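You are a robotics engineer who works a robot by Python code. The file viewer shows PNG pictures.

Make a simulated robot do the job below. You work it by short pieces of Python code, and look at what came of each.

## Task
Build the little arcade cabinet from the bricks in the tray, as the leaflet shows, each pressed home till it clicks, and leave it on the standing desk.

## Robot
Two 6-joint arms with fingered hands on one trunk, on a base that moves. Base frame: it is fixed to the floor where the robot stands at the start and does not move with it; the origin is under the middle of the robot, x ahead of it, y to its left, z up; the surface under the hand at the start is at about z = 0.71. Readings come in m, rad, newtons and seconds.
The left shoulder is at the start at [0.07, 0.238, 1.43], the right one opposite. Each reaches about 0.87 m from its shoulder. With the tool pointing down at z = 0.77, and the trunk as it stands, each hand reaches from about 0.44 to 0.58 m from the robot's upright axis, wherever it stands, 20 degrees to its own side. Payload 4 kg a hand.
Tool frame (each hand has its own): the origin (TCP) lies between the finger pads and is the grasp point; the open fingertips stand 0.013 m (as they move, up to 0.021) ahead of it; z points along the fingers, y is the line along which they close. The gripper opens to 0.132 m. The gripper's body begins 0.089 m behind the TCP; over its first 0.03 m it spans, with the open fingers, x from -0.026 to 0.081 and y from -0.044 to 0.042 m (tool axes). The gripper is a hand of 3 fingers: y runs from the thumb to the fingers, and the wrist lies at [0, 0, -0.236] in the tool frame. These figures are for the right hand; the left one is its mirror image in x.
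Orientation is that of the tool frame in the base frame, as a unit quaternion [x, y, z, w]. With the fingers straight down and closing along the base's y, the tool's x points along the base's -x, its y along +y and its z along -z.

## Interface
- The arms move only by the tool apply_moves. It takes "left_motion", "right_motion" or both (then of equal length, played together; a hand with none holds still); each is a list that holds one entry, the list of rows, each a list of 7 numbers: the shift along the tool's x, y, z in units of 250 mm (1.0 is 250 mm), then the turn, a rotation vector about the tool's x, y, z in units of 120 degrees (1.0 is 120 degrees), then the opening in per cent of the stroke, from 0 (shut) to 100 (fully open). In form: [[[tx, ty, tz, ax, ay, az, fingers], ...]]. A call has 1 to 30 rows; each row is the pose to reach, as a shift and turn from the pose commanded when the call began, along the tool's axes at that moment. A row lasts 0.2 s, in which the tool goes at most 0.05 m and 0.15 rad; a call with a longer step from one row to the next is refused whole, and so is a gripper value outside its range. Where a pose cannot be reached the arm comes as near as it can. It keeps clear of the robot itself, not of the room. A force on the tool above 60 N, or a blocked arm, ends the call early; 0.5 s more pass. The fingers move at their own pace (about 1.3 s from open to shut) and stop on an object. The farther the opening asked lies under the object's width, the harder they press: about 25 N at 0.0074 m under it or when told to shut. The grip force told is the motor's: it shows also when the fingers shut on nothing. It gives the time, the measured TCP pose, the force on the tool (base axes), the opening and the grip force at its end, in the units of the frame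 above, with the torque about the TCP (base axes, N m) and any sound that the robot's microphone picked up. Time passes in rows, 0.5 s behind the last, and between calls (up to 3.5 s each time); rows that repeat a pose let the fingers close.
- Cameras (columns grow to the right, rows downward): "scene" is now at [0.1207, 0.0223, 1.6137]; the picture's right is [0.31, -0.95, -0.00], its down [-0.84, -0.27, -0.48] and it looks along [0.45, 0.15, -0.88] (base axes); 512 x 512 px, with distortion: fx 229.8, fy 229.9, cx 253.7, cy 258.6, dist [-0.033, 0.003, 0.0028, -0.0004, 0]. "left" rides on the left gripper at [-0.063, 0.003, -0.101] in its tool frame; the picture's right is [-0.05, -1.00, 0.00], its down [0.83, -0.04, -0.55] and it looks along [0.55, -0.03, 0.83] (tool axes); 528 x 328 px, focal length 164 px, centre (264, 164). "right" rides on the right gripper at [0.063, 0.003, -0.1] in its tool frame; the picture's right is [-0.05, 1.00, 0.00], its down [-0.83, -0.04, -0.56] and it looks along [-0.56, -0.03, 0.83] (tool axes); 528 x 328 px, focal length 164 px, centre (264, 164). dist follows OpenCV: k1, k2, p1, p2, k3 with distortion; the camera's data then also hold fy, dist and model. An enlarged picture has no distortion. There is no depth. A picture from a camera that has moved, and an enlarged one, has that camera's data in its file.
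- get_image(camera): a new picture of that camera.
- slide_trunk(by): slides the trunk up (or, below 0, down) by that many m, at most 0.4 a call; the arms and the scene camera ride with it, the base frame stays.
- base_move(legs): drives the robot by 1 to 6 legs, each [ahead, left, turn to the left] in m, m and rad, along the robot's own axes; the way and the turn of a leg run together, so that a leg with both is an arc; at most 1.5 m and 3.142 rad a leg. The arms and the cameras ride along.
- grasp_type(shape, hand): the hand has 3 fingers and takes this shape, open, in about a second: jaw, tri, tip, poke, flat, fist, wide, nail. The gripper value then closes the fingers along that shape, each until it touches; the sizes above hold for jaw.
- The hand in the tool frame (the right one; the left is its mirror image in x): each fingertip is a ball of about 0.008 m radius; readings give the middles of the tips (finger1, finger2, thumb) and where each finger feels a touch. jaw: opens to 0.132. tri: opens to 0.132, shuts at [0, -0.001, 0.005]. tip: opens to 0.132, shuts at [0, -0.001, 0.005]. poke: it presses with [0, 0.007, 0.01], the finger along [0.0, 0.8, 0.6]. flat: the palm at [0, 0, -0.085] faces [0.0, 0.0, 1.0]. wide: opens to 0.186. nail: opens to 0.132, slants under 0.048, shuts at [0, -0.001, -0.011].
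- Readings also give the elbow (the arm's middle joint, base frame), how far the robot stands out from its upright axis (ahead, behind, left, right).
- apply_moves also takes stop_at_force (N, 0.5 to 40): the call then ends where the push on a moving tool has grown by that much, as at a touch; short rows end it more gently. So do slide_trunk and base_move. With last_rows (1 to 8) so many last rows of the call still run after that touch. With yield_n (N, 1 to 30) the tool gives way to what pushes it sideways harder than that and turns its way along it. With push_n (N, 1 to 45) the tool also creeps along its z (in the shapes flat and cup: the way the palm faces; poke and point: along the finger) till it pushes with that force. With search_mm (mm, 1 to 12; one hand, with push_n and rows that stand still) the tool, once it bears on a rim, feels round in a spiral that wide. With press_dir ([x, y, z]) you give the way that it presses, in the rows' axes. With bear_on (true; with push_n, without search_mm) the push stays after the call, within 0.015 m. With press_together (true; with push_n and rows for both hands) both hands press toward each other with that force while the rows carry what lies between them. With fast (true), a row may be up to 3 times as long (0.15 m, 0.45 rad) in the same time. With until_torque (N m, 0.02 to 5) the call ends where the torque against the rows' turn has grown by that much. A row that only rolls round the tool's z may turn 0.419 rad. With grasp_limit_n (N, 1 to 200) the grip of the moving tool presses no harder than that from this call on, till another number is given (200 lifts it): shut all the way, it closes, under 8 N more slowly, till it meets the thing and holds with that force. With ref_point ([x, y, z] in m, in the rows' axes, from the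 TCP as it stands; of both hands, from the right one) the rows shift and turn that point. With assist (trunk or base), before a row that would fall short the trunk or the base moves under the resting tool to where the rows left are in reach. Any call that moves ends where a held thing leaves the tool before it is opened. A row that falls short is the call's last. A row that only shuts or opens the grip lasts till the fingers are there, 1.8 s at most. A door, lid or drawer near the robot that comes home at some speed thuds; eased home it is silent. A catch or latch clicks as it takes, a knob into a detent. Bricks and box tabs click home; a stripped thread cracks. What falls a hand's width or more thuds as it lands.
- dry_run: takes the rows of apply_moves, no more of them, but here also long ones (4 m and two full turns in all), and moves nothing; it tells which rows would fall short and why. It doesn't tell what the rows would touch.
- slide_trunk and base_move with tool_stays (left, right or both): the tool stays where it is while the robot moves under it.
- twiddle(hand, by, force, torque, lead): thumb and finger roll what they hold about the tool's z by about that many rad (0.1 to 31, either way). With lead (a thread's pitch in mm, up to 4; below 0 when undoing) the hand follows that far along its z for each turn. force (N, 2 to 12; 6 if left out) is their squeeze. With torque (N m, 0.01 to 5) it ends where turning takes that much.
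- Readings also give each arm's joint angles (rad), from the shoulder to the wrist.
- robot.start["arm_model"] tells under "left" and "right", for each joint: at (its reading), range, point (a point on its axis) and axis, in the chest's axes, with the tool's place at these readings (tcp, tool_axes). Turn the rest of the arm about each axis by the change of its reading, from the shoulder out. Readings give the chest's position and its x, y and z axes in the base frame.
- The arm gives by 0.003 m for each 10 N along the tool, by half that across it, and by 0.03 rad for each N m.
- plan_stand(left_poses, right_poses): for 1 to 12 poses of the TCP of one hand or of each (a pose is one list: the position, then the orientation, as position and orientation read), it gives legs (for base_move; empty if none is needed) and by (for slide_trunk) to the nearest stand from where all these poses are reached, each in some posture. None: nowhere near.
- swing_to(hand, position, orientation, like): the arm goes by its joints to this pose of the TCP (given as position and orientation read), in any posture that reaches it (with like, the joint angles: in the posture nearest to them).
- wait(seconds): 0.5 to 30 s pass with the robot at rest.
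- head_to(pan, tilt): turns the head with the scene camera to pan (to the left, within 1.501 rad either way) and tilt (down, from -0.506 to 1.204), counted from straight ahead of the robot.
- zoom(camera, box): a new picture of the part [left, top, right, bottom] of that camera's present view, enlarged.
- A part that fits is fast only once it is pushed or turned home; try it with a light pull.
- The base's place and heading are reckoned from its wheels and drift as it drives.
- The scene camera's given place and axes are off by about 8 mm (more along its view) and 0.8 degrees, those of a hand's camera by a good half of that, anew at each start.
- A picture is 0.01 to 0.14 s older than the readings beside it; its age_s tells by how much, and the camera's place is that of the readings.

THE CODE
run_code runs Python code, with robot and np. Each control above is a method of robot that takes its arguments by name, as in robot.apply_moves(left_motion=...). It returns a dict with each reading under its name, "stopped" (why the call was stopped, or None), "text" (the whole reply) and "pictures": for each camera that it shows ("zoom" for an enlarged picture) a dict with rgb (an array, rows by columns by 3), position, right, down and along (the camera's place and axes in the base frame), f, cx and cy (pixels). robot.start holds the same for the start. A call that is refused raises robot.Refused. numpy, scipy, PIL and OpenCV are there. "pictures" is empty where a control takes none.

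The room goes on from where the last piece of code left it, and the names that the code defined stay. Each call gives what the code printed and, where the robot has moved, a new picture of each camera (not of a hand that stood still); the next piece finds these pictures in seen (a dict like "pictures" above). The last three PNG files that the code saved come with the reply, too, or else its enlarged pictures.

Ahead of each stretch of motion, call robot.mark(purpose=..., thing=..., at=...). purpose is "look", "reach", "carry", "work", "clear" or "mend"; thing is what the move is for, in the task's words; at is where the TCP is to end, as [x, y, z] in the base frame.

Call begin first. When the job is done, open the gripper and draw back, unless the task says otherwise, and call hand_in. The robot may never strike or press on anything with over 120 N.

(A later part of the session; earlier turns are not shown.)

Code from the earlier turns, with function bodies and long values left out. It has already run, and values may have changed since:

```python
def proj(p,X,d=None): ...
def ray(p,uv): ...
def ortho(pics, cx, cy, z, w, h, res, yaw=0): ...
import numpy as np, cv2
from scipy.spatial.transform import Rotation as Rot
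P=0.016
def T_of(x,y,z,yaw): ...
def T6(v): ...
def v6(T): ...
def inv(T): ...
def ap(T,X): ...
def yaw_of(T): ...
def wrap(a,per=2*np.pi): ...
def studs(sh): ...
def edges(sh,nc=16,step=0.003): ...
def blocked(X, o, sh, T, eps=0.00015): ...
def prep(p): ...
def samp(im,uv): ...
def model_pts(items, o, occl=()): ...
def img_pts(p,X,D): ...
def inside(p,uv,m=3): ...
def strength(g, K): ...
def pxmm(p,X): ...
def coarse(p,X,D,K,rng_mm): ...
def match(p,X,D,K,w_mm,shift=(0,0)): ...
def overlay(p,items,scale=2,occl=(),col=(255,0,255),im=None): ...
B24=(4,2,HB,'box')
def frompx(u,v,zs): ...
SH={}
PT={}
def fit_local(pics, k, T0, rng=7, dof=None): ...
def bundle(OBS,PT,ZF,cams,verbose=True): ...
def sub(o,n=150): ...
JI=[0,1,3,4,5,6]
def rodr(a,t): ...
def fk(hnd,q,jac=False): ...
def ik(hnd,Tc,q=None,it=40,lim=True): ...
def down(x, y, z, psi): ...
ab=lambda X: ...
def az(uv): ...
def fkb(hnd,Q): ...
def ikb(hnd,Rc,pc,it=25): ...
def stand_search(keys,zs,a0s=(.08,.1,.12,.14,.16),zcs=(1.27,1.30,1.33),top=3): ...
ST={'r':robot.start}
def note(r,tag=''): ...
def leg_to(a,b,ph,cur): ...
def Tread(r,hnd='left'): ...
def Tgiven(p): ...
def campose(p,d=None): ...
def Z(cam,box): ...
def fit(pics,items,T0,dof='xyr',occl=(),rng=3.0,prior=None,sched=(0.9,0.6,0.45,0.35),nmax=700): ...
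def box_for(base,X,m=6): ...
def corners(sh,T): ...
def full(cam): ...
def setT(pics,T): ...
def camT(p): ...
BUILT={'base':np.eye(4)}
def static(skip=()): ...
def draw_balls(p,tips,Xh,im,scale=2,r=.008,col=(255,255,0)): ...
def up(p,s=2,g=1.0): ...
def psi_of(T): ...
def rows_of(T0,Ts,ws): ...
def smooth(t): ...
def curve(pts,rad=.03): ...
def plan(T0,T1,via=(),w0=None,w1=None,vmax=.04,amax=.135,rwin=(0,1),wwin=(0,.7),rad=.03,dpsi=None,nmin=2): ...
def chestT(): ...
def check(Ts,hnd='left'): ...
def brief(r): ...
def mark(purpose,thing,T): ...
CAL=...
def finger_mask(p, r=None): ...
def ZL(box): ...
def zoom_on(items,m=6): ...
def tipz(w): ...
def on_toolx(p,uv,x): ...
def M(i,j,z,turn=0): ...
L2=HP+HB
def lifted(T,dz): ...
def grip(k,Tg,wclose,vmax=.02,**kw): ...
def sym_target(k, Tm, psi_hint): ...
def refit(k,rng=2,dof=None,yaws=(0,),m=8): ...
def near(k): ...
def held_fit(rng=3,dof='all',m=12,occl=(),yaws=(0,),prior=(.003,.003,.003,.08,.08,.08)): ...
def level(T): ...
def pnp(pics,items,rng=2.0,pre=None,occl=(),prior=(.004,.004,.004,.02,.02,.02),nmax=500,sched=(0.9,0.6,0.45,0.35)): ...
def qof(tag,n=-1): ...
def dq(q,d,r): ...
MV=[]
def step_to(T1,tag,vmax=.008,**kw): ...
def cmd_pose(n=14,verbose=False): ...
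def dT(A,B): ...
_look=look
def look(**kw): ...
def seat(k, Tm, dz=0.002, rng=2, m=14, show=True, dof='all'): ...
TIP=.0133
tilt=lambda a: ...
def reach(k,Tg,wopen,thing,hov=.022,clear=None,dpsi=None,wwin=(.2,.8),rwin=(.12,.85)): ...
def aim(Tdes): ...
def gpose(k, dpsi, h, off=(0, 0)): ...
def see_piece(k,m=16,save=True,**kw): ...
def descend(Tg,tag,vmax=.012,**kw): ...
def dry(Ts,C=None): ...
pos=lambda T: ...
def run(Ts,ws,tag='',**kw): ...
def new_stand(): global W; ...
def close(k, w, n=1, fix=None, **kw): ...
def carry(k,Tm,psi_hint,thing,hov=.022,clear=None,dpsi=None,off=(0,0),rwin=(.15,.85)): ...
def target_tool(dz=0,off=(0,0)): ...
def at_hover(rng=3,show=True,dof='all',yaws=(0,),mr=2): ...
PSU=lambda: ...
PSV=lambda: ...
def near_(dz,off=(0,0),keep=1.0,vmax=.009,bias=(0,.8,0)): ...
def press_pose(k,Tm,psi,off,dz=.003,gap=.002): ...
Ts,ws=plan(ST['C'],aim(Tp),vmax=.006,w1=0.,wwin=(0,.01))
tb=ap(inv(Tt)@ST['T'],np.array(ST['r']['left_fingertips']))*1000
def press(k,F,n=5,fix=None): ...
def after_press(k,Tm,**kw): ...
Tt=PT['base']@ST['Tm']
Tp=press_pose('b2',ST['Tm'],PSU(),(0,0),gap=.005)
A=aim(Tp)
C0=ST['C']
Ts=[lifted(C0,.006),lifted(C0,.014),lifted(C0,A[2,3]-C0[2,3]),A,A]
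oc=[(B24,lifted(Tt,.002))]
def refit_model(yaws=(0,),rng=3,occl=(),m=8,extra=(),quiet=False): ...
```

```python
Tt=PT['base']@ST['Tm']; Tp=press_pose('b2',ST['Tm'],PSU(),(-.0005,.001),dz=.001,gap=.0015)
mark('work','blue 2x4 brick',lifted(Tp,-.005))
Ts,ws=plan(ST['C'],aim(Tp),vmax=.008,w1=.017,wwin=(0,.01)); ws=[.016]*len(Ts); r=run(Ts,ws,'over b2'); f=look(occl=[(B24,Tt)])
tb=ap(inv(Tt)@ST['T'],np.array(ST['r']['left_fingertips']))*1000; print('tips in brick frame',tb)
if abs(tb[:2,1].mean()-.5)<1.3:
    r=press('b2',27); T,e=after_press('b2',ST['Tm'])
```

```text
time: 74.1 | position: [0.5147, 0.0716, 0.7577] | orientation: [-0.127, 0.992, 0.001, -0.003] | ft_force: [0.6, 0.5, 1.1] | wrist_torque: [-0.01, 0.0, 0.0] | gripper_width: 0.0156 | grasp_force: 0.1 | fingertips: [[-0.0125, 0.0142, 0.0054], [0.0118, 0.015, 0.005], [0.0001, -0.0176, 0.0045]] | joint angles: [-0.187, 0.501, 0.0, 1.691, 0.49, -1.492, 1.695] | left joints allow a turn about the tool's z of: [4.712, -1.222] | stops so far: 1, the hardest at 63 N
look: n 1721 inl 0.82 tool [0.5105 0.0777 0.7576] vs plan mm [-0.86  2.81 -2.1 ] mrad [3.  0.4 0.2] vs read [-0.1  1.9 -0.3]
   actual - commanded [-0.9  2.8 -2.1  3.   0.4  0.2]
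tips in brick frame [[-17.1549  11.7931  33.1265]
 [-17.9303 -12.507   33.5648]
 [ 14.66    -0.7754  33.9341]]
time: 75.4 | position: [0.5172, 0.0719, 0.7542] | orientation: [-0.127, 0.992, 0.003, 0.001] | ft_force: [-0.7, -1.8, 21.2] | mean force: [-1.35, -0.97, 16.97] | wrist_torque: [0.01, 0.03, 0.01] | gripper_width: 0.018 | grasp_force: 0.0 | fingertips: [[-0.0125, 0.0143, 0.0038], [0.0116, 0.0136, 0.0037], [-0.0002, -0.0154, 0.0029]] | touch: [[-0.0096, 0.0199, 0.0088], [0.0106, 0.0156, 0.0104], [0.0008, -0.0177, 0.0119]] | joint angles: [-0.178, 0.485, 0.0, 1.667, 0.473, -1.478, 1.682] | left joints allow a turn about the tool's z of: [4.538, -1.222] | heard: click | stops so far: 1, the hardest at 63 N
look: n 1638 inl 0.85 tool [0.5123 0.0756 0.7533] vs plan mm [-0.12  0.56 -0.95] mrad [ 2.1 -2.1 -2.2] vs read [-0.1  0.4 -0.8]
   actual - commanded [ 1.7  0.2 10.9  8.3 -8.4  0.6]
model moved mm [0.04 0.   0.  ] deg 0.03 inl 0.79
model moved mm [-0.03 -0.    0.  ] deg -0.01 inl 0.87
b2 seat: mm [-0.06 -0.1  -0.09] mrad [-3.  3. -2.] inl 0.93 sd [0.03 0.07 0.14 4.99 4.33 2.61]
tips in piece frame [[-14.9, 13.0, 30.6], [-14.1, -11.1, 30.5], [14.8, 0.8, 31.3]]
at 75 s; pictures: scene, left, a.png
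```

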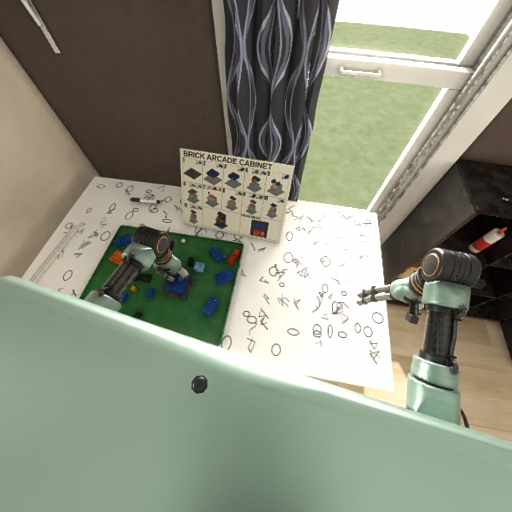

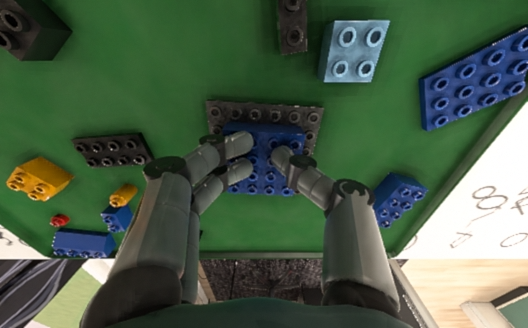

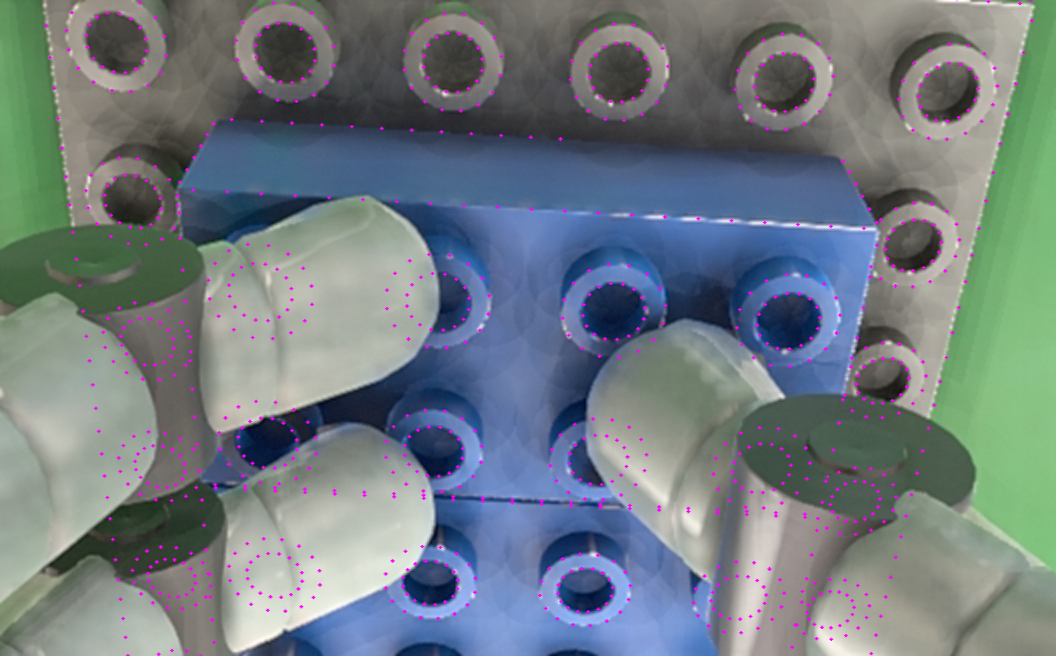

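```python
BUILT['b2']=ST['Tm'].copy()
def trap(t,a=.25):
    t=np.clip(t,0,1); return np.where(t<a,t*t/(2*a),np.where(t>1-a,1-a-(1-t)**2/(2*a),t-a/2))/(1-a)
def arc(C0,T1,zt,z0,tail=.012,w1=None,dpsi=None,vmax=.038,rad=.025):
    # up (straight till z0), over at zt, down (straight for the last 'tail'); turning and opening only between
    zt=max(zt,z0+.006,T1[2,3]+tail+.004)
    via=[[*C0[:2,3],z0],[*C0[:2,3],zt],[*T1[:2,3],zt],[*T1[:2,3],T1[2,3]+tail]]
    Cv=curve([C0[:3,3],*via,T1[:3,3]],rad); L=np.linalg.norm(np.diff(Cv,axis=0),axis=1).sum(); tt=np.linspace(0,1,200); ss=trap(tt)*L
    t0=float(np.interp(z0-C0[2,3],ss,tt)); t1=float(np.interp(L-tail*.5,ss,tt))
    return plan(C0,T1,via=via,w1=w1,rwin=(t0,t1),wwin=(t0,t0+.5*(t1-t0)),vmax=vmax,rad=rad,dpsi=dpsi)
BIAS=np.array([0,1.5,-.8,0,0,0])
def reach(k,Tg,wopen,thing,hov=.022,clear=0,dpsi=None,up0=.010):
    C0=ST['C']; ST['Tg']=Tg.copy(); ST['D']=BIAS.copy(); Th=aim(lifted(Tg,hov)); z0=ST['T'][2,3]+up0
    Ts,ws=arc(C0,Th,max(clear,z0+.012),z0,w1=wopen,dpsi=dpsi)
    mark('reach',thing,Tg); return run(Ts,ws,'reach '+k)
def carry(k,Tm,psi_hint,thing,hov=.022,clear=0,dpsi=None,off=(0,0),up0=.026):
    ST['Tm']=sym_target(k,Tm,psi_hint); C0=ST['C']; ST['D']=BIAS.copy(); Th=aim(target_tool(hov,off)); z0=ST['T'][2,3]+up0
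    Ts,ws=arc(C0,Th,max(clear,z0+.012),z0,tail=.008,dpsi=dpsi,vmax=.036)
    mark('carry',thing,target_tool(0)); return run(Ts,ws,'carry '+k)
r=reach('b3',gpose('b3',np.pi,.0145),.046,'blue 2x4 brick'); refit_=None
see_piece('b3')
```

```text
time: 77.5 | position: [0.4892, -0.0883, 0.756] | orientation: [-0.013, 1.0, 0.001, -0.001] | ft_force: [-0.1, 0.3, -1.0] | wrist_torque: [0.02, 0.0, 0.02] | gripper_width: 0.0454 | grasp_force: 0.0 | fingertips: [[-0.0118, 0.0307, 0.0046], [0.0117, 0.0309, 0.0045], [0.0002, -0.0322, 0.0033]] | joint angles: [-0.353, -0.01, 0.0, 1.939, -0.014, -1.587, 1.407] | left joints allow a turn about the tool's z of: [4.363, -1.571] | stops so far: 1, the hardest at 63 N
look: n 1173 inl 0.56 tool [ 0.4843 -0.0836  0.7552] vs plan mm [-0.21  0.23  0.44] mrad [ 0.2 -9.9 -6.9] vs read [-0.7  0.7 -1.3]
   actual - commanded [-0.2  0.2  0.4  0.2 -9.9 -6.9]
b3 moved mm [ 0.06 -0.16  0.  ] deg -0.65 inl 0.82
   in tool mm [ 0.13  1.11 42.44]
at 77 s; pictures: scene, left, a.png
```

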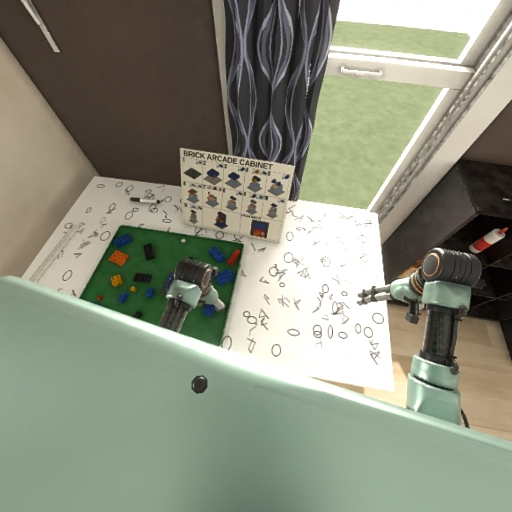

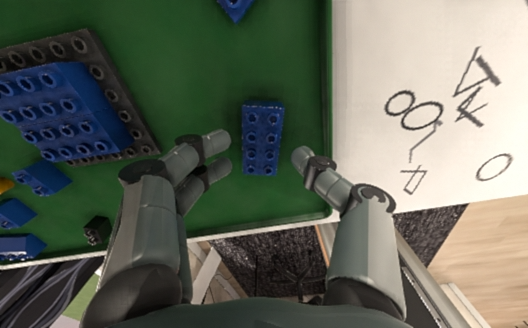

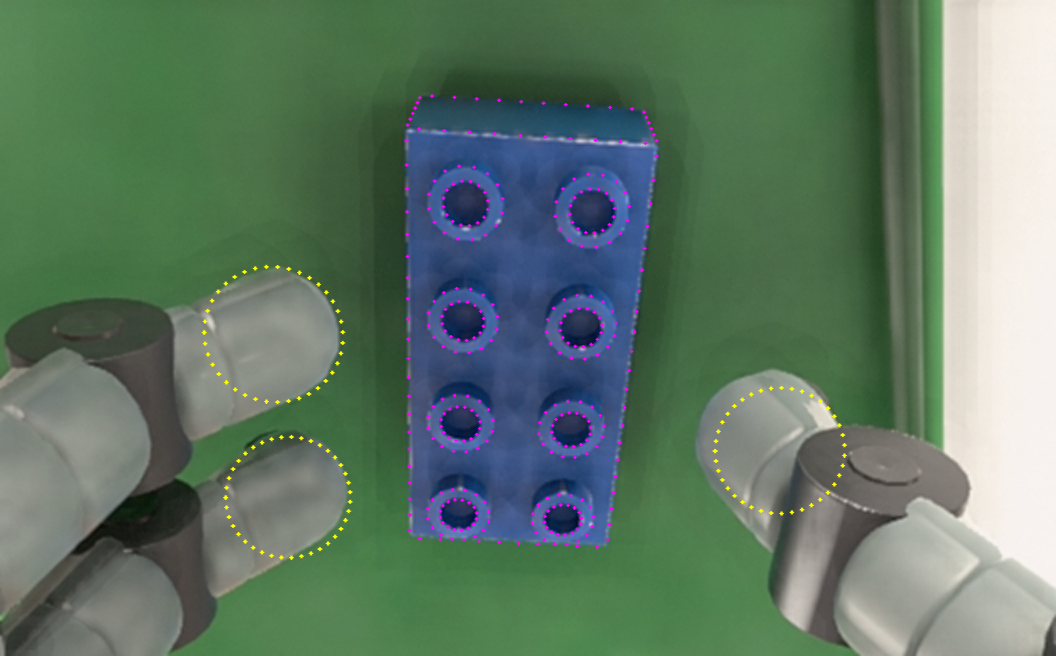

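```python
def model_seen():
    f=ST['f']; uv=proj(f,corners(SH['base'],PT['base'])); o,R=campose(f)
    return ((corners(SH['base'],PT['base'])-o)@R[:,2]).min()>.03 and inside(f,uv,0).mean()>=.25
def look(**kw):
    f=_look(**kw)
    if ST['inf']['inl']<.7 and model_seen() and 'items' not in kw:
        B0=PT['base'].copy(); oc=list(kw.get('occl',()))+([(SH[ST['held']],ST['T']@ST['H'])] if ST.get('held') else [])
        refit_model(yaws=(0,-2,2),rng=5,occl=oc)
        if np.abs(dT(B0,PT['base'])).max()>.25:
            if CAL and CAL[-1]['Tc'] is not None and np.allclose(CAL[-1]['Tc'],f['T']): CAL.pop()
            f=_look(**kw)
    ST['D']=dT(ST['T'],ST['C']); print('   actual - commanded',ST['D'].round(1))
    if MV and ST['inf']['inl']>.5: MV[-1].update(T=ST['T'].copy(),Tc=ST['f']['T'].copy(),q=np.array(ST['r']['left_joint angles'])[JI],F=ST['r']['left_ft_force'],chest=chestT())
    return f
see_piece('b3',save=False)
Tg=gpose('b3',np.pi,.0145); r=descend(Tg,'down b3'); see_piece('b3')
d=(inv(ST['T'])@PT['b3'])[:3,3]
if not r['stopped'] and abs(d[0])<.003 and abs(d[1])<.003: r=close('b3',.012)
```

```text
look: n 1207 inl 0.63 tool [ 0.4844 -0.0837  0.7552] vs plan mm [ 0.11 -0.08  0.03] mrad [0.2 0.5 0.6] vs read [-0.6  0.6 -1.3]
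model moved mm [-0.02  0.1   0.  ] deg -0.25 inl 0.68
look: n 1235 inl 0.75 tool [ 0.4845 -0.0837  0.7552] vs plan mm [ 0.06 -0.02  0.01] mrad [ 0.8  3.7 -0. ] vs read [-0.5  0.6 -1.3]
   actual - commanded [-0.   0.1  0.5  1.1 -5.8 -6.4]
b3 moved mm [ 0.07 -0.09  0.  ] deg -0.01 inl 0.87
   in tool mm [ 0.06  1.08 42.49]
time: 78.2 | position: [0.4886, -0.0858, 0.7317] | orientation: [-0.008, 1.0, 0.001, -0.003] | ft_force: [-0.5, -0.1, 1.0] | wrist_torque: [-0.02, -0.04, 0.0] | gripper_width: 0.0454 | grasp_force: 0.1 | fingertips: [[-0.0118, 0.0307, 0.0046], [0.0117, 0.0309, 0.0045], [0.0002, -0.0322, 0.0033]] | joint angles: [-0.342, -0.003, 0.0, 1.855, -0.007, -1.517, 1.401] | left joints allow a turn about the tool's z of: [4.363, -1.571] | stops so far: 1, the hardest at 63 N
look: n 837 inl 0.85 tool [ 0.4843 -0.0819  0.7315] vs plan mm [-0.44  0.75  0.06] mrad [ 1.3 -7.7 -9.4] vs read [ 0.3  0.3 -0.9]
   actual - commanded [-0.4  0.7  0.1  1.3 -7.7 -9.4]
b3 moved mm [ 0.   -0.04  0.  ] deg 0.02 inl 0.94
   in tool mm [-0.36 -0.67 18.77]
time: 79.3 | position: [0.4884, -0.086, 0.7317] | orientation: [-0.008, 1.0, 0.001, -0.003] | ft_force: [0.9, -0.2, 0.3] | mean force: [-0.15, 0.05, 0.23] | wrist_torque: [0.03, 0.03, 0.0] | gripper_width: 0.0219 | grasp_force: 25.3 | fingertips: [[-0.012, 0.0175, 0.0051], [0.0121, 0.0195, 0.0049], [-0.0003, -0.0184, 0.0035]] | touch: [[-0.0122, 0.0165, 0.0051], [0.0116, 0.0161, 0.0047], [0.0, -0.0161, 0.0044]] | joint angles: [-0.344, -0.003, 0.0, 1.855, -0.009, -1.515, 1.401] | left joints allow a turn about the tool's z of: [4.363, -1.571] | stops so far: 1, the hardest at 63 N
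look: n 526 inl 0.91 tool [ 0.4849 -0.0827  0.7317] vs plan mm [ 0.63 -0.7   0.23] mrad [1.3 2.4 5.3] vs read [ 1.1 -0.2 -0.7]
   actual - commanded [ 0.2  0.   0.3  2.6 -5.2 -4.1]
held b3 in tool mm [-0.35  0.34 18.46] change [-0.57  0.33 -0.55] mrad [19. -3. -3.] up [-0.003  0.019] inl 0.91 sd [0.06 0.02 0.1  3.29 1.85 1.13]
at 79 s; pictures: scene, left, a.png
```

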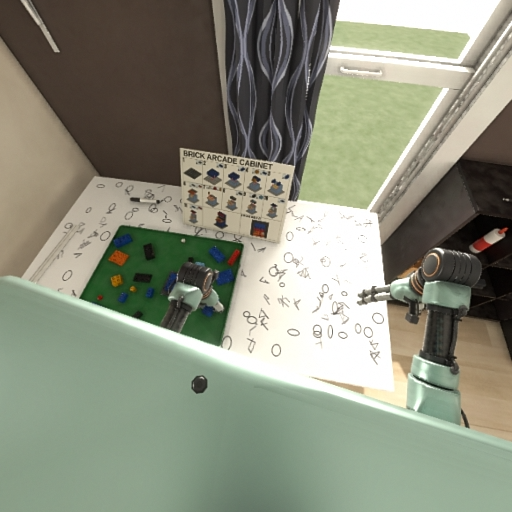

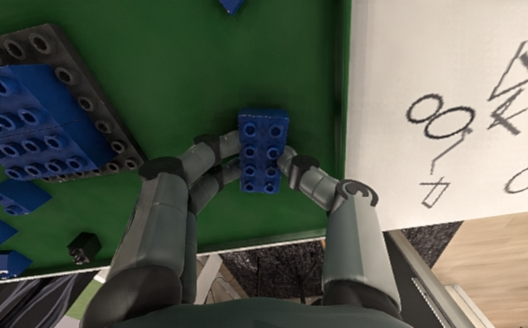

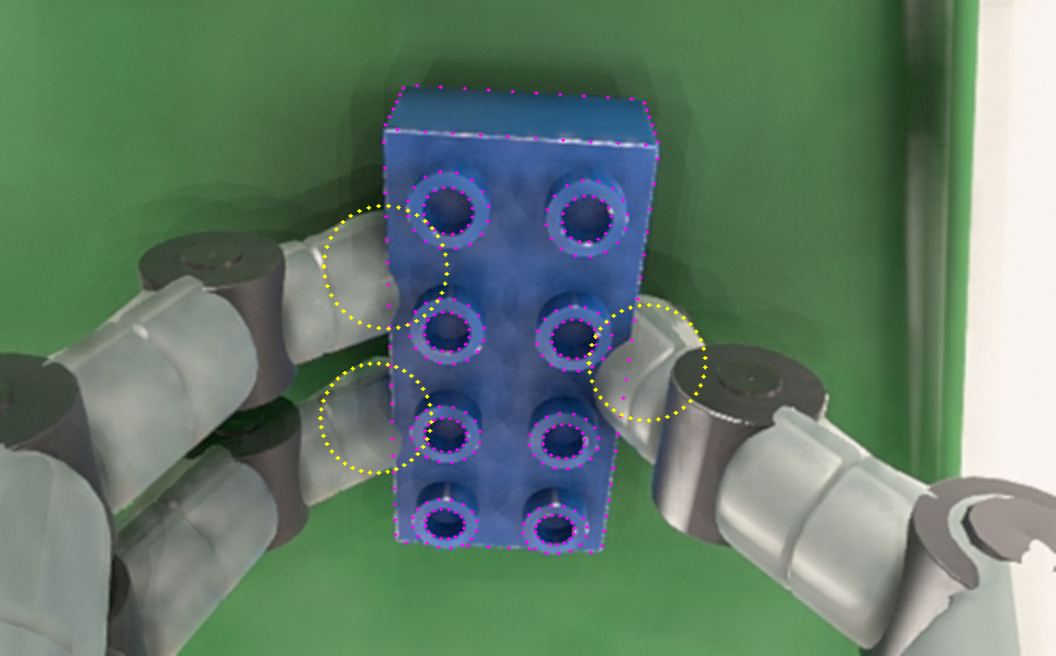

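```python
Q90=np.pi/2
r=carry('b3',M(1.5,2.5,L2,Q90),PSU(),'blue 2x4 brick',hov=.013); e=at_hover(show=False,mr=4)
def near_(dz,off=(0,0),keep=.75,vmax=.009):
    ST['D'][:3]=BIAS[:3]+(ST['D'][:3]-BIAS[:3])*keep
    A=aim(target_tool(dz,off)); C0=ST['C']; h_=C0[2,3]-A[2,3]
    Ts,ws=plan(C0,A,via=[lifted(A,h_*.6)[:3,3]],vmax=vmax,rad=.006,rwin=(0,.7)); return run(Ts,ws,'near '+ST['held'])
if not r['stopped'] and np.abs(e[:2]).max()>.0009:
    r=near_(.0062); e=at_hover()
```

```text
time: 81.5 | position: [0.4971, 0.0806, 0.7718] | orientation: [-0.125, 0.992, 0.007, -0.002] | ft_force: [-0.1, 0.1, 0.9] | wrist_torque: [0.01, -0.01, -0.03] | gripper_width: 0.0221 | grasp_force: 25.0 | fingertips: [[-0.012, 0.0175, 0.0051], [0.0121, 0.0195, 0.0049], [-0.0001, -0.0184, 0.0025]] | touch: [[-0.0111, 0.016, 0.0053], [0.0129, 0.0154, 0.0048], [0.0011, -0.0159, 0.0041]] | joint angles: [-0.258, 0.585, 0.0, 1.768, 0.552, -1.484, 1.744] | left joints allow a turn about the tool's z of: [4.712, -1.222] | stops so far: 1, the hardest at 63 N
look: n 1325 inl 0.56 tool [0.4916 0.0858 0.7712] vs plan mm [-0.8   1.38  0.67] mrad [-4.4 -4.   2.8] vs read [-0.6  1.4 -0.7]
model moved mm [-1.24  0.73  0.  ] deg 0.12 inl 0.85
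look: n 1701 inl 0.81 tool [0.4916 0.0858 0.7712] vs plan mm [-0.    0.01  0.01] mrad [-0.1  0.1  0. ] vs read [-0.6  1.4 -0.7]
   actual - commanded [-0.8  1.4  0.7 -4.5 -3.9  2.8]
held b3 in tool mm [-0.27  0.29 18.65] change [ 0.09 -0.05  0.2 ] mrad [ 3.  1. -0.] up [-0.004  0.008] inl 0.96 sd [0.06 0.02 0.09 2.96 1.84 0.95]
model moved mm [-0.02 -0.01  0.  ] deg 0.01 inl 0.85
piece vs target (u,v,z): mm [ 1.07  0.24 14.27] mrad [ 2. -9.  1.]
time: 82.4 | position: [0.4981, 0.0827, 0.7631] | orientation: [-0.123, 0.992, 0.012, -0.005] | ft_force: [0.5, -0.6, 0.1] | wrist_torque: [0.0, 0.01, -0.01] | gripper_width: 0.0221 | grasp_force: 24.5 | fingertips: [[-0.012, 0.0175, 0.0051], [0.0121, 0.0195, 0.0049], [-0.0004, -0.019, 0.0036]] | touch: [[-0.0109, 0.0157, 0.0051], [0.0118, 0.0163, 0.0046], [0.0002, -0.016, 0.0047]] | joint angles: [-0.246, 0.559, 0.0, 1.737, 0.518, -1.477, 1.724] | left joints allow a turn about the tool's z of: [4.712, -1.222] | stops so far: 1, the hardest at 63 N
look: n 1586 inl 0.83 tool [0.4926 0.0865 0.7627] vs plan mm [ 0.9   1.26 -0.15] mrad [-4.7 -3.2  2.8] vs read [-0.8  0.3 -0.6]
   actual - commanded [ 0.9  1.3 -0.2 -4.7 -3.2  2.8]
held b3 in tool mm [-0.24  0.31 18.68] change [0.02 0.03 0.03] mrad [-1.  1.  1.] up [ 0.002 -0.001] inl 0.94 sd [0.06 0.02 0.09 2.94 1.87 0.97]
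model moved mm [ 0.01 -0.    0.  ] deg 0.00 inl 0.84
piece vs target (u,v,z): mm [0.48 1.37 5.71] mrad [-2.  1. -1.]
at 82 s; pictures: scene, left, a.png
```

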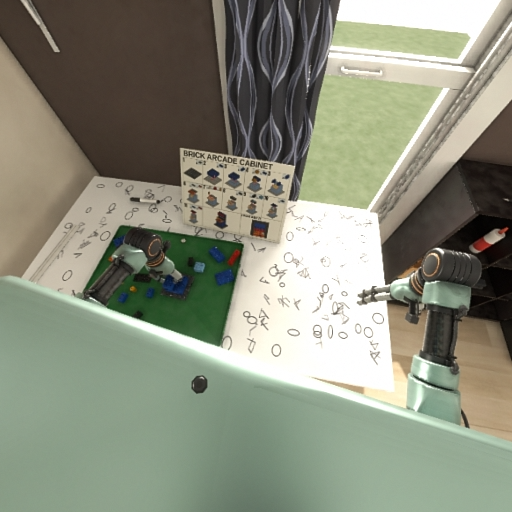

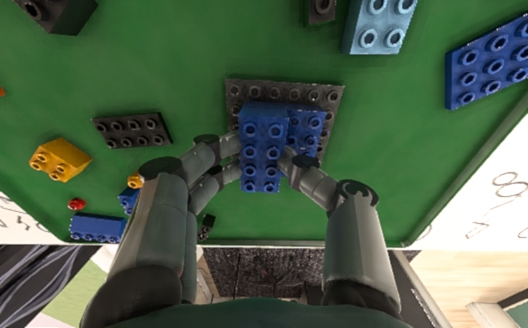

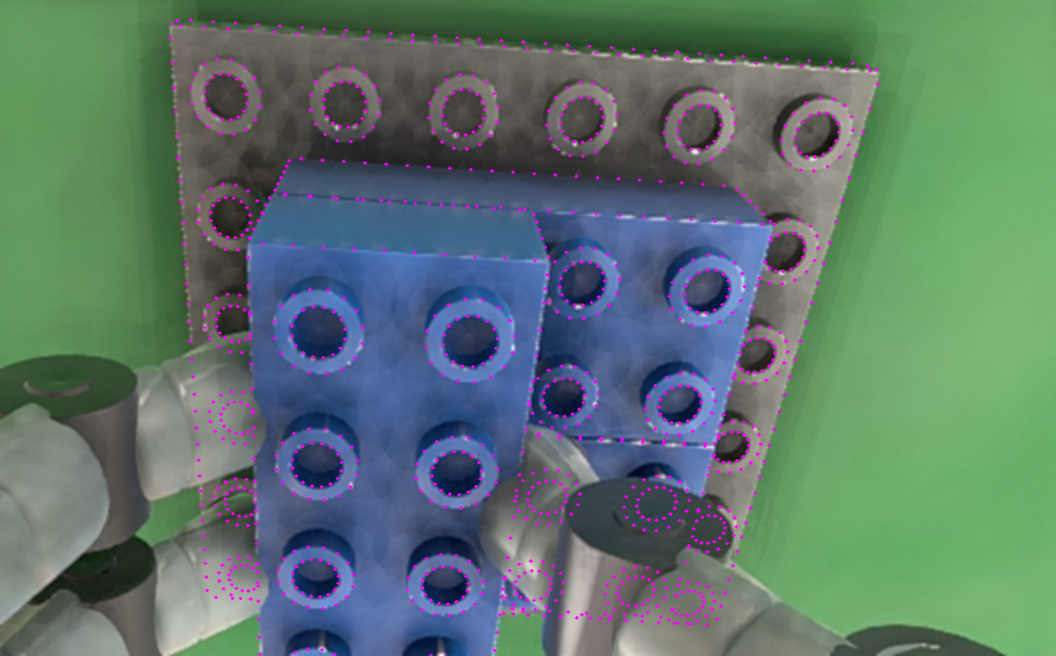

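```python
def set_on(end=.0018,off=(0,0),top=.005):
    mark('work',ST['thing'],target_tool(0)); z=np.linspace(top,end,3)
    Ts=[aim(target_tool(top,off))]+[aim(target_tool(a,off)) for a in z[1:]]
    return run(Ts,[ST['w']]*len(Ts),'set '+ST['held'])
ST['thing']='blue 2x4 brick'
r=set_on(); e=at_hover(show=False)
if np.abs(e[:2]).max()<.0005 and e[2]<.0038:
    r=press('b3',27,n=4); e=at_hover(mr=4)
```

```text
time: 83.1 | position: [0.496, 0.082, 0.7611] | orientation: [-0.123, 0.992, 0.012, -0.005] | ft_force: [-0.9, -0.8, 5.6] | wrist_torque: [-0.03, 0.05, 0.0] | gripper_width: 0.022 | grasp_force: 25.2 | fingertips: [[-0.012, 0.0175, 0.0051], [0.0121, 0.0195, 0.0049], [-0.0001, -0.0195, 0.0033]] | touch: [[-0.0118, 0.0163, 0.0044], [0.0125, 0.0153, 0.005], [-0.0007, -0.0156, 0.003]] | joint angles: [-0.253, 0.559, 0.0, 1.737, 0.518, -1.466, 1.723] | left joints allow a turn about the tool's z of: [4.712, -1.222] | stops so far: 1, the hardest at 63 N
look: n 1528 inl 0.82 tool [0.4901 0.0866 0.7608] vs plan mm [-0.11  1.29  1.84] mrad [-2.5 -2.6  2. ] vs read [-1.3  0.4 -0.7]
   actual - commanded [-0.1  1.3  1.8 -2.5 -2.6  2. ]
held b3 in tool mm [-0.25  0.4  18.32] change [-0.01  0.08 -0.36] mrad [-0.  2. -1.] up [ 0.003 -0.002] inl 0.97 sd [0.06 0.02 0.09 3.14 1.86 1.06]
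model moved mm [-0.01  0.01  0.  ] deg -0.01 inl 0.83
piece vs target (u,v,z): mm [-0.38 -0.96  4.16] mrad [-2.  2.  1.]
at 83 s; pictures: scene, 732_zoom.png, 733_zoom.png, 734_zoom.png
```

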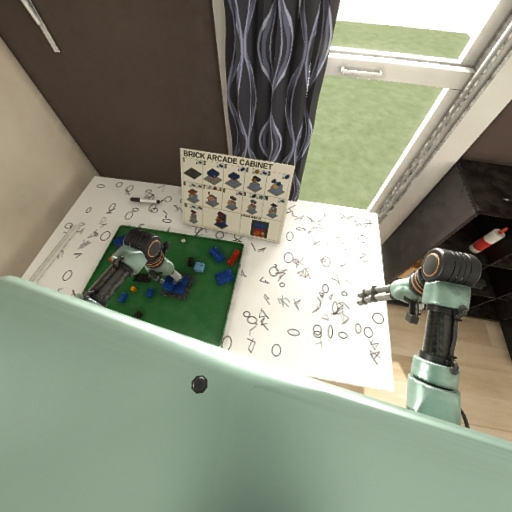

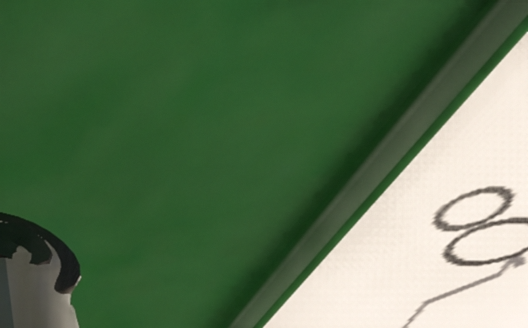

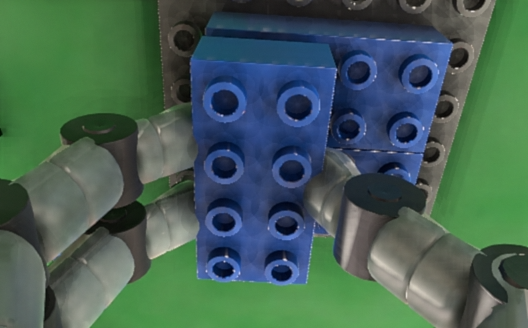

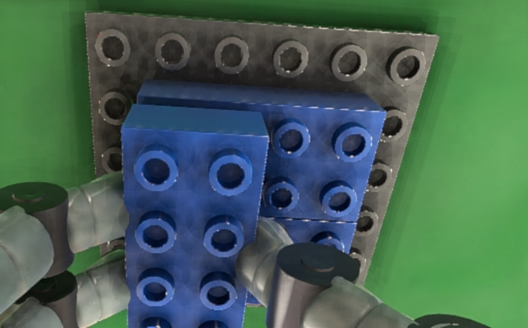

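```python
def slide(e,gain=.9,dz=0.,n=2):
    C1=ST['C'].copy(); C1[:3,3]+=PT['base'][:3,:3]@np.array([-e[0]*gain,-e[1]*gain,dz]); Ts,ws=plan(ST['C'],C1,nmin=n); return run(Ts,ws,'slide '+ST['held'])
r=slide(e); e=at_hover()
```

```text
time: 83.7 | position: [0.4964, 0.0834, 0.7604] | orientation: [-0.123, 0.992, 0.012, -0.005] | ft_force: [-1.7, 0.1, 5.7] | wrist_torque: [-0.02, 0.01, 0.03] | gripper_width: 0.022 | grasp_force: 25.3 | fingertips: [[-0.012, 0.0175, 0.0051], [0.0121, 0.0195, 0.0049], [-0.0001, -0.0195, 0.0033]] | touch: [[-0.0119, 0.0152, 0.0046], [0.0119, 0.0163, 0.0048], [0.0004, -0.0155, 0.0027]] | joint angles: [-0.248, 0.557, 0.0, 1.731, 0.517, -1.468, 1.721] | left joints allow a turn about the tool's z of: [4.712, -1.222] | stops so far: 1, the hardest at 63 N
look: n 1456 inl 0.64 tool [0.4913 0.0866 0.7602] vs plan mm [0.1  1.37 1.29] mrad [-3.1  3.2  1.5] vs read [-0.5 -0.1 -1. ]
model moved mm [-0.17 -0.03  0.  ] deg 0.02 inl 0.79
look: n 1498 inl 0.72 tool [0.4911 0.0866 0.7602] vs plan mm [-0.18  0.   -0.06] mrad [ 0.7 -2.3  0.2] vs read [-0.7 -0.1 -1. ]
   actual - commanded [-0.1  1.4  1.2 -2.4  0.9  1.7]
held b3 in tool mm [-0.14  0.34 18.38] change [ 0.1  -0.06  0.06] mrad [3. 3. 1.] up [0.008 0.002] inl 0.96 sd [0.06 0.02 0.09 2.96 1.78 1.03]
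model moved mm [-0.11  0.04  0.  ] deg 0.02 inl 0.82
piece vs target (u,v,z): mm [0.02 0.06 3.49] mrad [-8.  0. -1.]
at 84 s; pictures: scene, a.png
```

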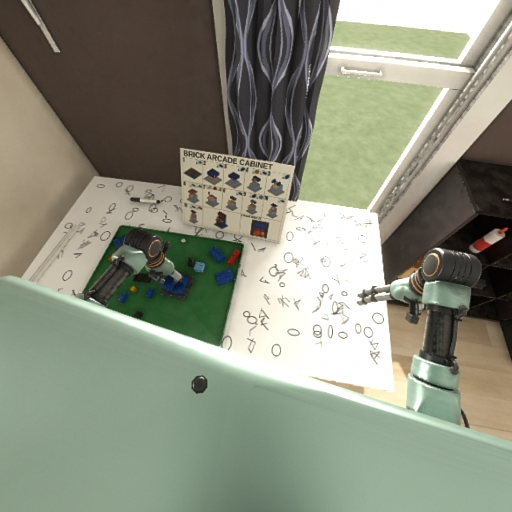

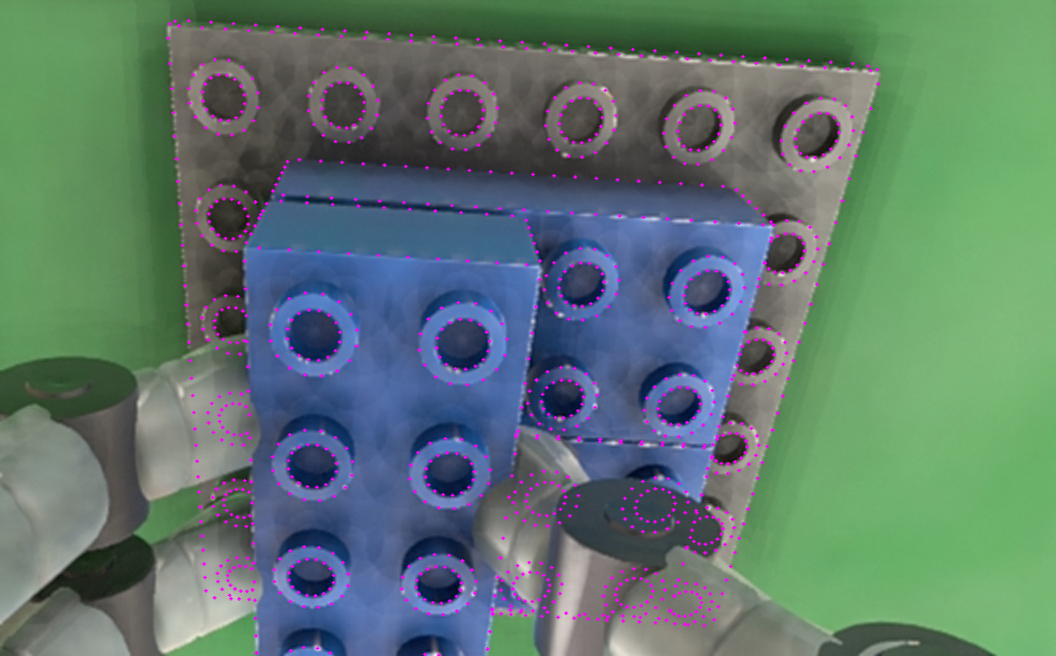

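```python
r=press('b3',27,n=4); e=at_hover(mr=4,rng=4)
```

```text
time: 84.8 | position: [0.4973, 0.0818, 0.7567] | orientation: [-0.122, 0.992, 0.014, -0.002] | ft_force: [-1.4, -0.2, 16.4] | mean force: [-2.95, -0.77, 15.97] | wrist_torque: [-0.13, 0.03, 0.0] | gripper_width: 0.0236 | grasp_force: 25.5 | fingertips: [[-0.0126, 0.0192, 0.005], [0.0121, 0.0195, 0.0049], [0.0, -0.0154, 0.0023]] | touch: [[-0.0119, 0.0169, 0.0049], [0.0134, 0.0171, 0.0046], [0.0003, -0.0147, 0.0038]] | joint angles: [-0.239, 0.541, 0.0, 1.707, 0.501, -1.452, 1.705] | left joints allow a turn about the tool's z of: [4.712, -1.222] | stops so far: 1, the hardest at 63 N
look: n 1359 inl 0.68 tool [0.4925 0.0861 0.7554] vs plan mm [-0.06  1.07 -1.32] mrad [ 1.4  0.6 -0.1] vs read [-0.4  0.7 -1.4]
model moved mm [0.05 0.08 0.  ] deg 0.06 inl 0.80
look: n 1372 inl 0.73 tool [0.4924 0.0862 0.7553] vs plan mm [-0.02  0.09 -0.04] mrad [-0.3 -0.6  0.1] vs read [-0.4  0.8 -1.4]
   actual - commanded [ 0.8  0.3  8.1  1.3 -1.2 -1.7]
held b3 in tool mm [ 1.03  1.3  15.1 ] change [ 1.17  0.96 -3.28] mrad [67. 25. -1.] up [0.012 0.069] inl 0.90 sd [0.06 0.02 0.09 2.9  1.82 0.92]
model moved mm [0.   0.09 0.  ] deg 0.03 inl 0.85
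piece vs target (u,v,z): mm [-0.01  0.13  1.96] mrad [-29. -64.  -4.]
at 85 s; pictures: scene, left, a.png
```

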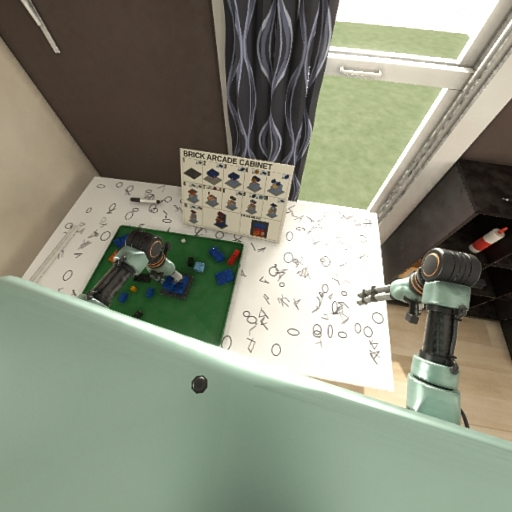

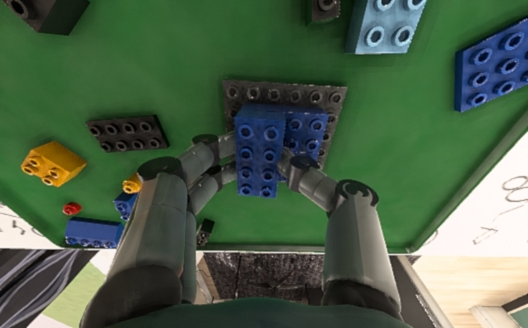

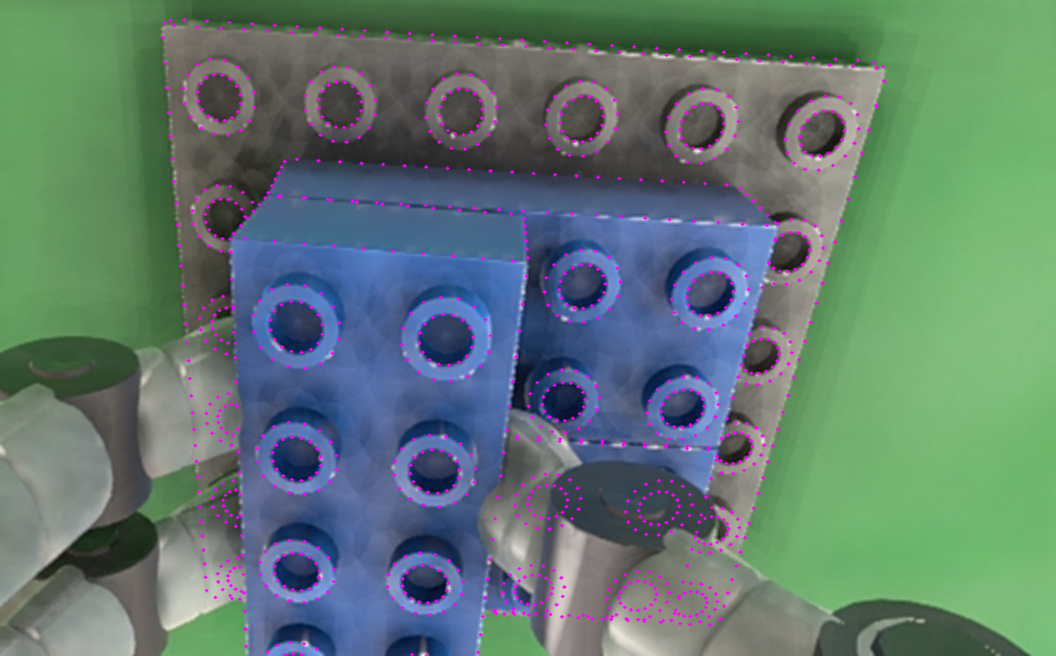

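```python
def free_cmd():
    # the command that leaves the hand where it stands, without load
    ST['D']=BIAS.copy(); return aim(ST['T'])
def to_press(k,psi,wopen,wpress,off=(0,0),dz=.003,gap=.002,unload=True):
    C1=free_cmd() if unload else ST['C'].copy(); ST['D']=BIAS.copy(); A=aim(press_pose(k,ST['Tm'],psi,off,dz,gap)); d=wrap(psi_of(A)-psi_of(C1))
    Ts=[C1,lifted(C1,.001),lifted(C1,.004)]; ws=[ST['w'],wopen,wopen]
    top=A.copy(); top[2,3]+=.003; top[:3,:3]=Rot.from_rotvec([0,0,-d]).as_matrix()@A[:3,:3]
    T2,_=plan(Ts[-1],top,via=[[*Ts[-1][:2,3],top[2,3]]],vmax=.014,rad=.006); Ts+=T2; ws+=[wopen]*len(T2)
    n=int(np.ceil(abs(d)/.33)) if abs(d)>.1 else 0
    for i in range(n): Ts.append(top@T_of(0,0,0,-d*(i+1)/n)); ws.append(wpress)
    if n==0: Ts.append(top); ws.append(wpress)
    Ts.append(A); ws.append(wpress)
    mark('work',ST['thing'],lifted(A,-.005)); r=run(Ts,ws,'to press '+k); ST['held']=None
    T,e=after_press(k,ST['Tm'],dz=dz); return T,e
def after_press(k,Tm,dz=.0005,**kw):
    oc=[(SH[k],lifted(PT['base']@Tm,dz))]; f=look(occl=oc,log=False); ex=[] if k in BUILT else [(SH[k],lifted(Tm,dz))]
    if refit_model(rng=2,occl=oc if ex else [])<.6:
        refit_model(yaws=(0,-3,3,-6,6),rng=7,extra=ex,m=14); oc=[(SH[k],lifted(PT['base']@Tm,dz))]; f=look(occl=oc,log=False); refit_model(rng=2,occl=oc if ex else [])
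    T,e=seat(k,Tm,dz,**kw)
    print('tips in model frame, from the place:',((ap(inv(PT['base'])@ST['T'],np.array(ST['r']['left_fingertips']))-Tm[:3,3])*1000).round(1).tolist()); return T,e
T,e=to_press('b3',PSV(),.042,.016,dz=.0025)
```

```text
time: 87.4 | position: [0.4965, 0.084, 0.7794] | orientation: [0.614, 0.789, 0.001, 0.0] | ft_force: [0.4, -0.8, -0.5] | wrist_torque: [-0.01, -0.02, 0.02] | gripper_width: 0.0155 | grasp_force: 0.1 | fingertips: [[-0.0125, 0.0159, 0.0053], [0.0118, 0.0151, 0.0048], [0.0004, -0.0172, 0.0032]] | joint angles: [-0.269, 0.628, 0.0, 1.789, 0.604, -1.477, 0.19] | left joints allow a turn about the tool's z of: [3.142, -2.793] | stops so far: 1, the hardest at 63 N
look: n 1160 inl 0.52 tool [0.491  0.0885 0.7799] vs plan mm [ 0.09  2.48 -0.21] mrad [-4.6  3.2 -0.1] vs read [-1.1  0.6 -0.2]
model moved mm [-0.05 -0.03  0.  ] deg 0.07 inl 0.83
look: n 1181 inl 0.53 tool [0.4909 0.0885 0.7799] vs plan mm [-0.07 -0.03  0.  ] mrad [ 0.  -0.4  0.7] vs read [-1.1  0.6 -0.2]
   actual - commanded [ 0.   2.4 -0.2 -4.6  2.8  0.6]
model moved mm [-0.05 -0.02  0.  ] deg 0.04 inl 0.83
b3 seat: mm [-0.09 -0.13  1.42] mrad [ 72. -19.   1.] inl 0.86 sd [0.03 0.07 0.13 3.1  3.82 2.26]
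tips in model frame, from the place: [[11.6, 16.3, 36.3], [-12.7, 15.5, 36.7], [-1.3, -16.8, 38.5]]
at 87 s; pictures: scene, left, a.png
```

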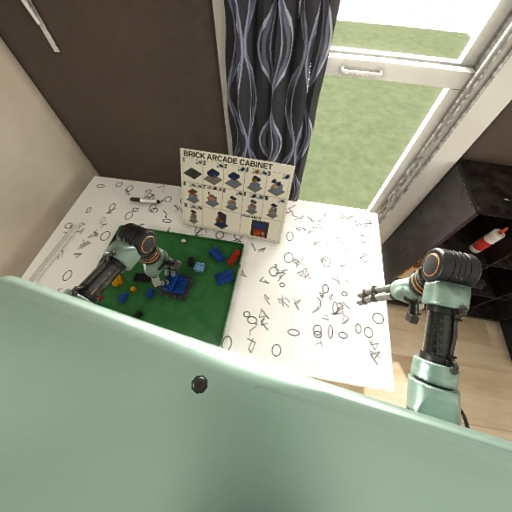

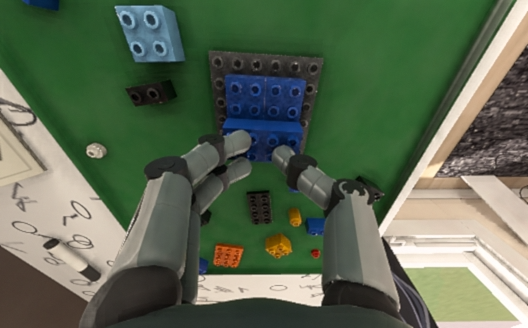

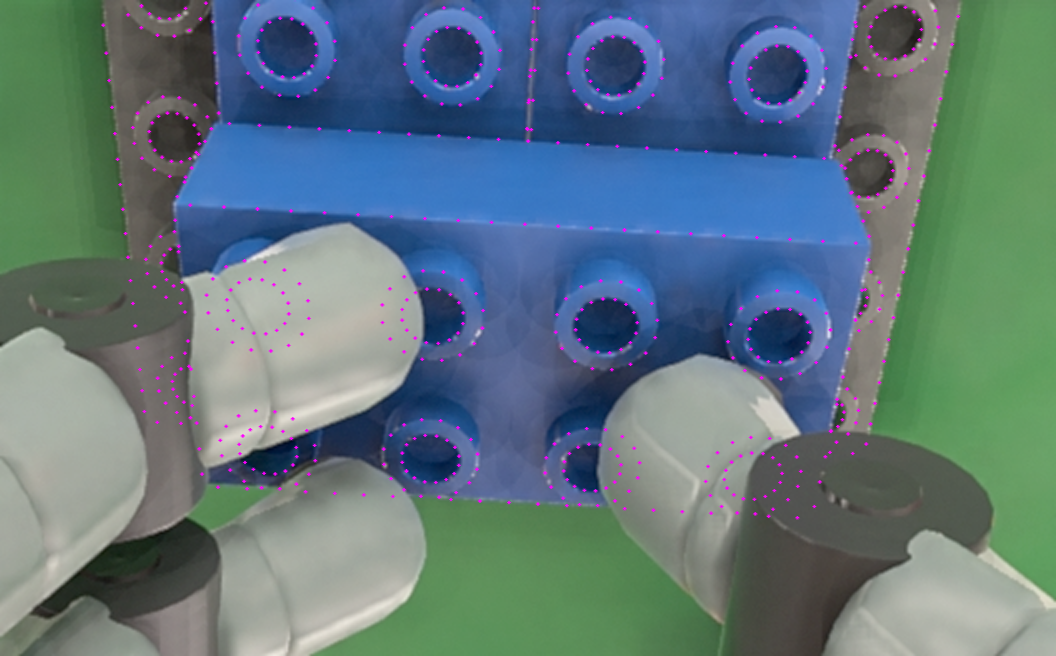

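```python
r=press('b3',27,n=6); T,e=after_press('b3',ST['Tm'])
```

```text
time: 89.1 | position: [0.497, 0.0813, 0.7744] | orientation: [0.614, 0.789, 0.002, 0.001] | ft_force: [-4.0, -1.0, 27.7] | mean force: [-1.9, 0.18, 18.35] | wrist_torque: [-0.02, 0.06, -0.01] | gripper_width: 0.0155 | grasp_force: 0.0 | fingertips: [[-0.0118, 0.0137, 0.0044], [0.0121, 0.0142, 0.0037], [-0.0002, -0.0155, 0.0041]] | touch: [[-0.0087, 0.0164, 0.0102], [0.0074, 0.0173, 0.0098], [-0.0001, -0.0168, 0.0142]] | joint angles: [-0.258, 0.604, 0.0, 1.759, 0.585, -1.464, 0.168] | left joints allow a turn about the tool's z of: [3.142, -2.793] | heard: click | stops so far: 1, the hardest at 63 N
look: n 1122 inl 0.55 tool [0.4916 0.0871 0.7734] vs plan mm [-0.6   2.65 -1.  ] mrad [-3.6  3.7  2. ] vs read [-1.7  1.4 -1.2]
model moved mm [-0.02 -0.02  0.  ] deg 0.01 inl 0.86
   actual - commanded [-0.   0.7 10.3  2.5 -1.1 -0.6]
model moved mm [0.03 0.01 0.  ] deg -0.00 inl 0.87
b3 seat: mm [-0.1  -0.11 -0.18] mrad [-0. -4.  2.] inl 0.91 sd [0.03 0.07 0.14 4.4  3.79 2.43]
tips in model frame, from the place: [[12.4, 14.4, 30.7], [-11.5, 15.0, 31.3], [0.7, -14.8, 31.0]]
at 89 s; pictures: scene, left, a.png
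```

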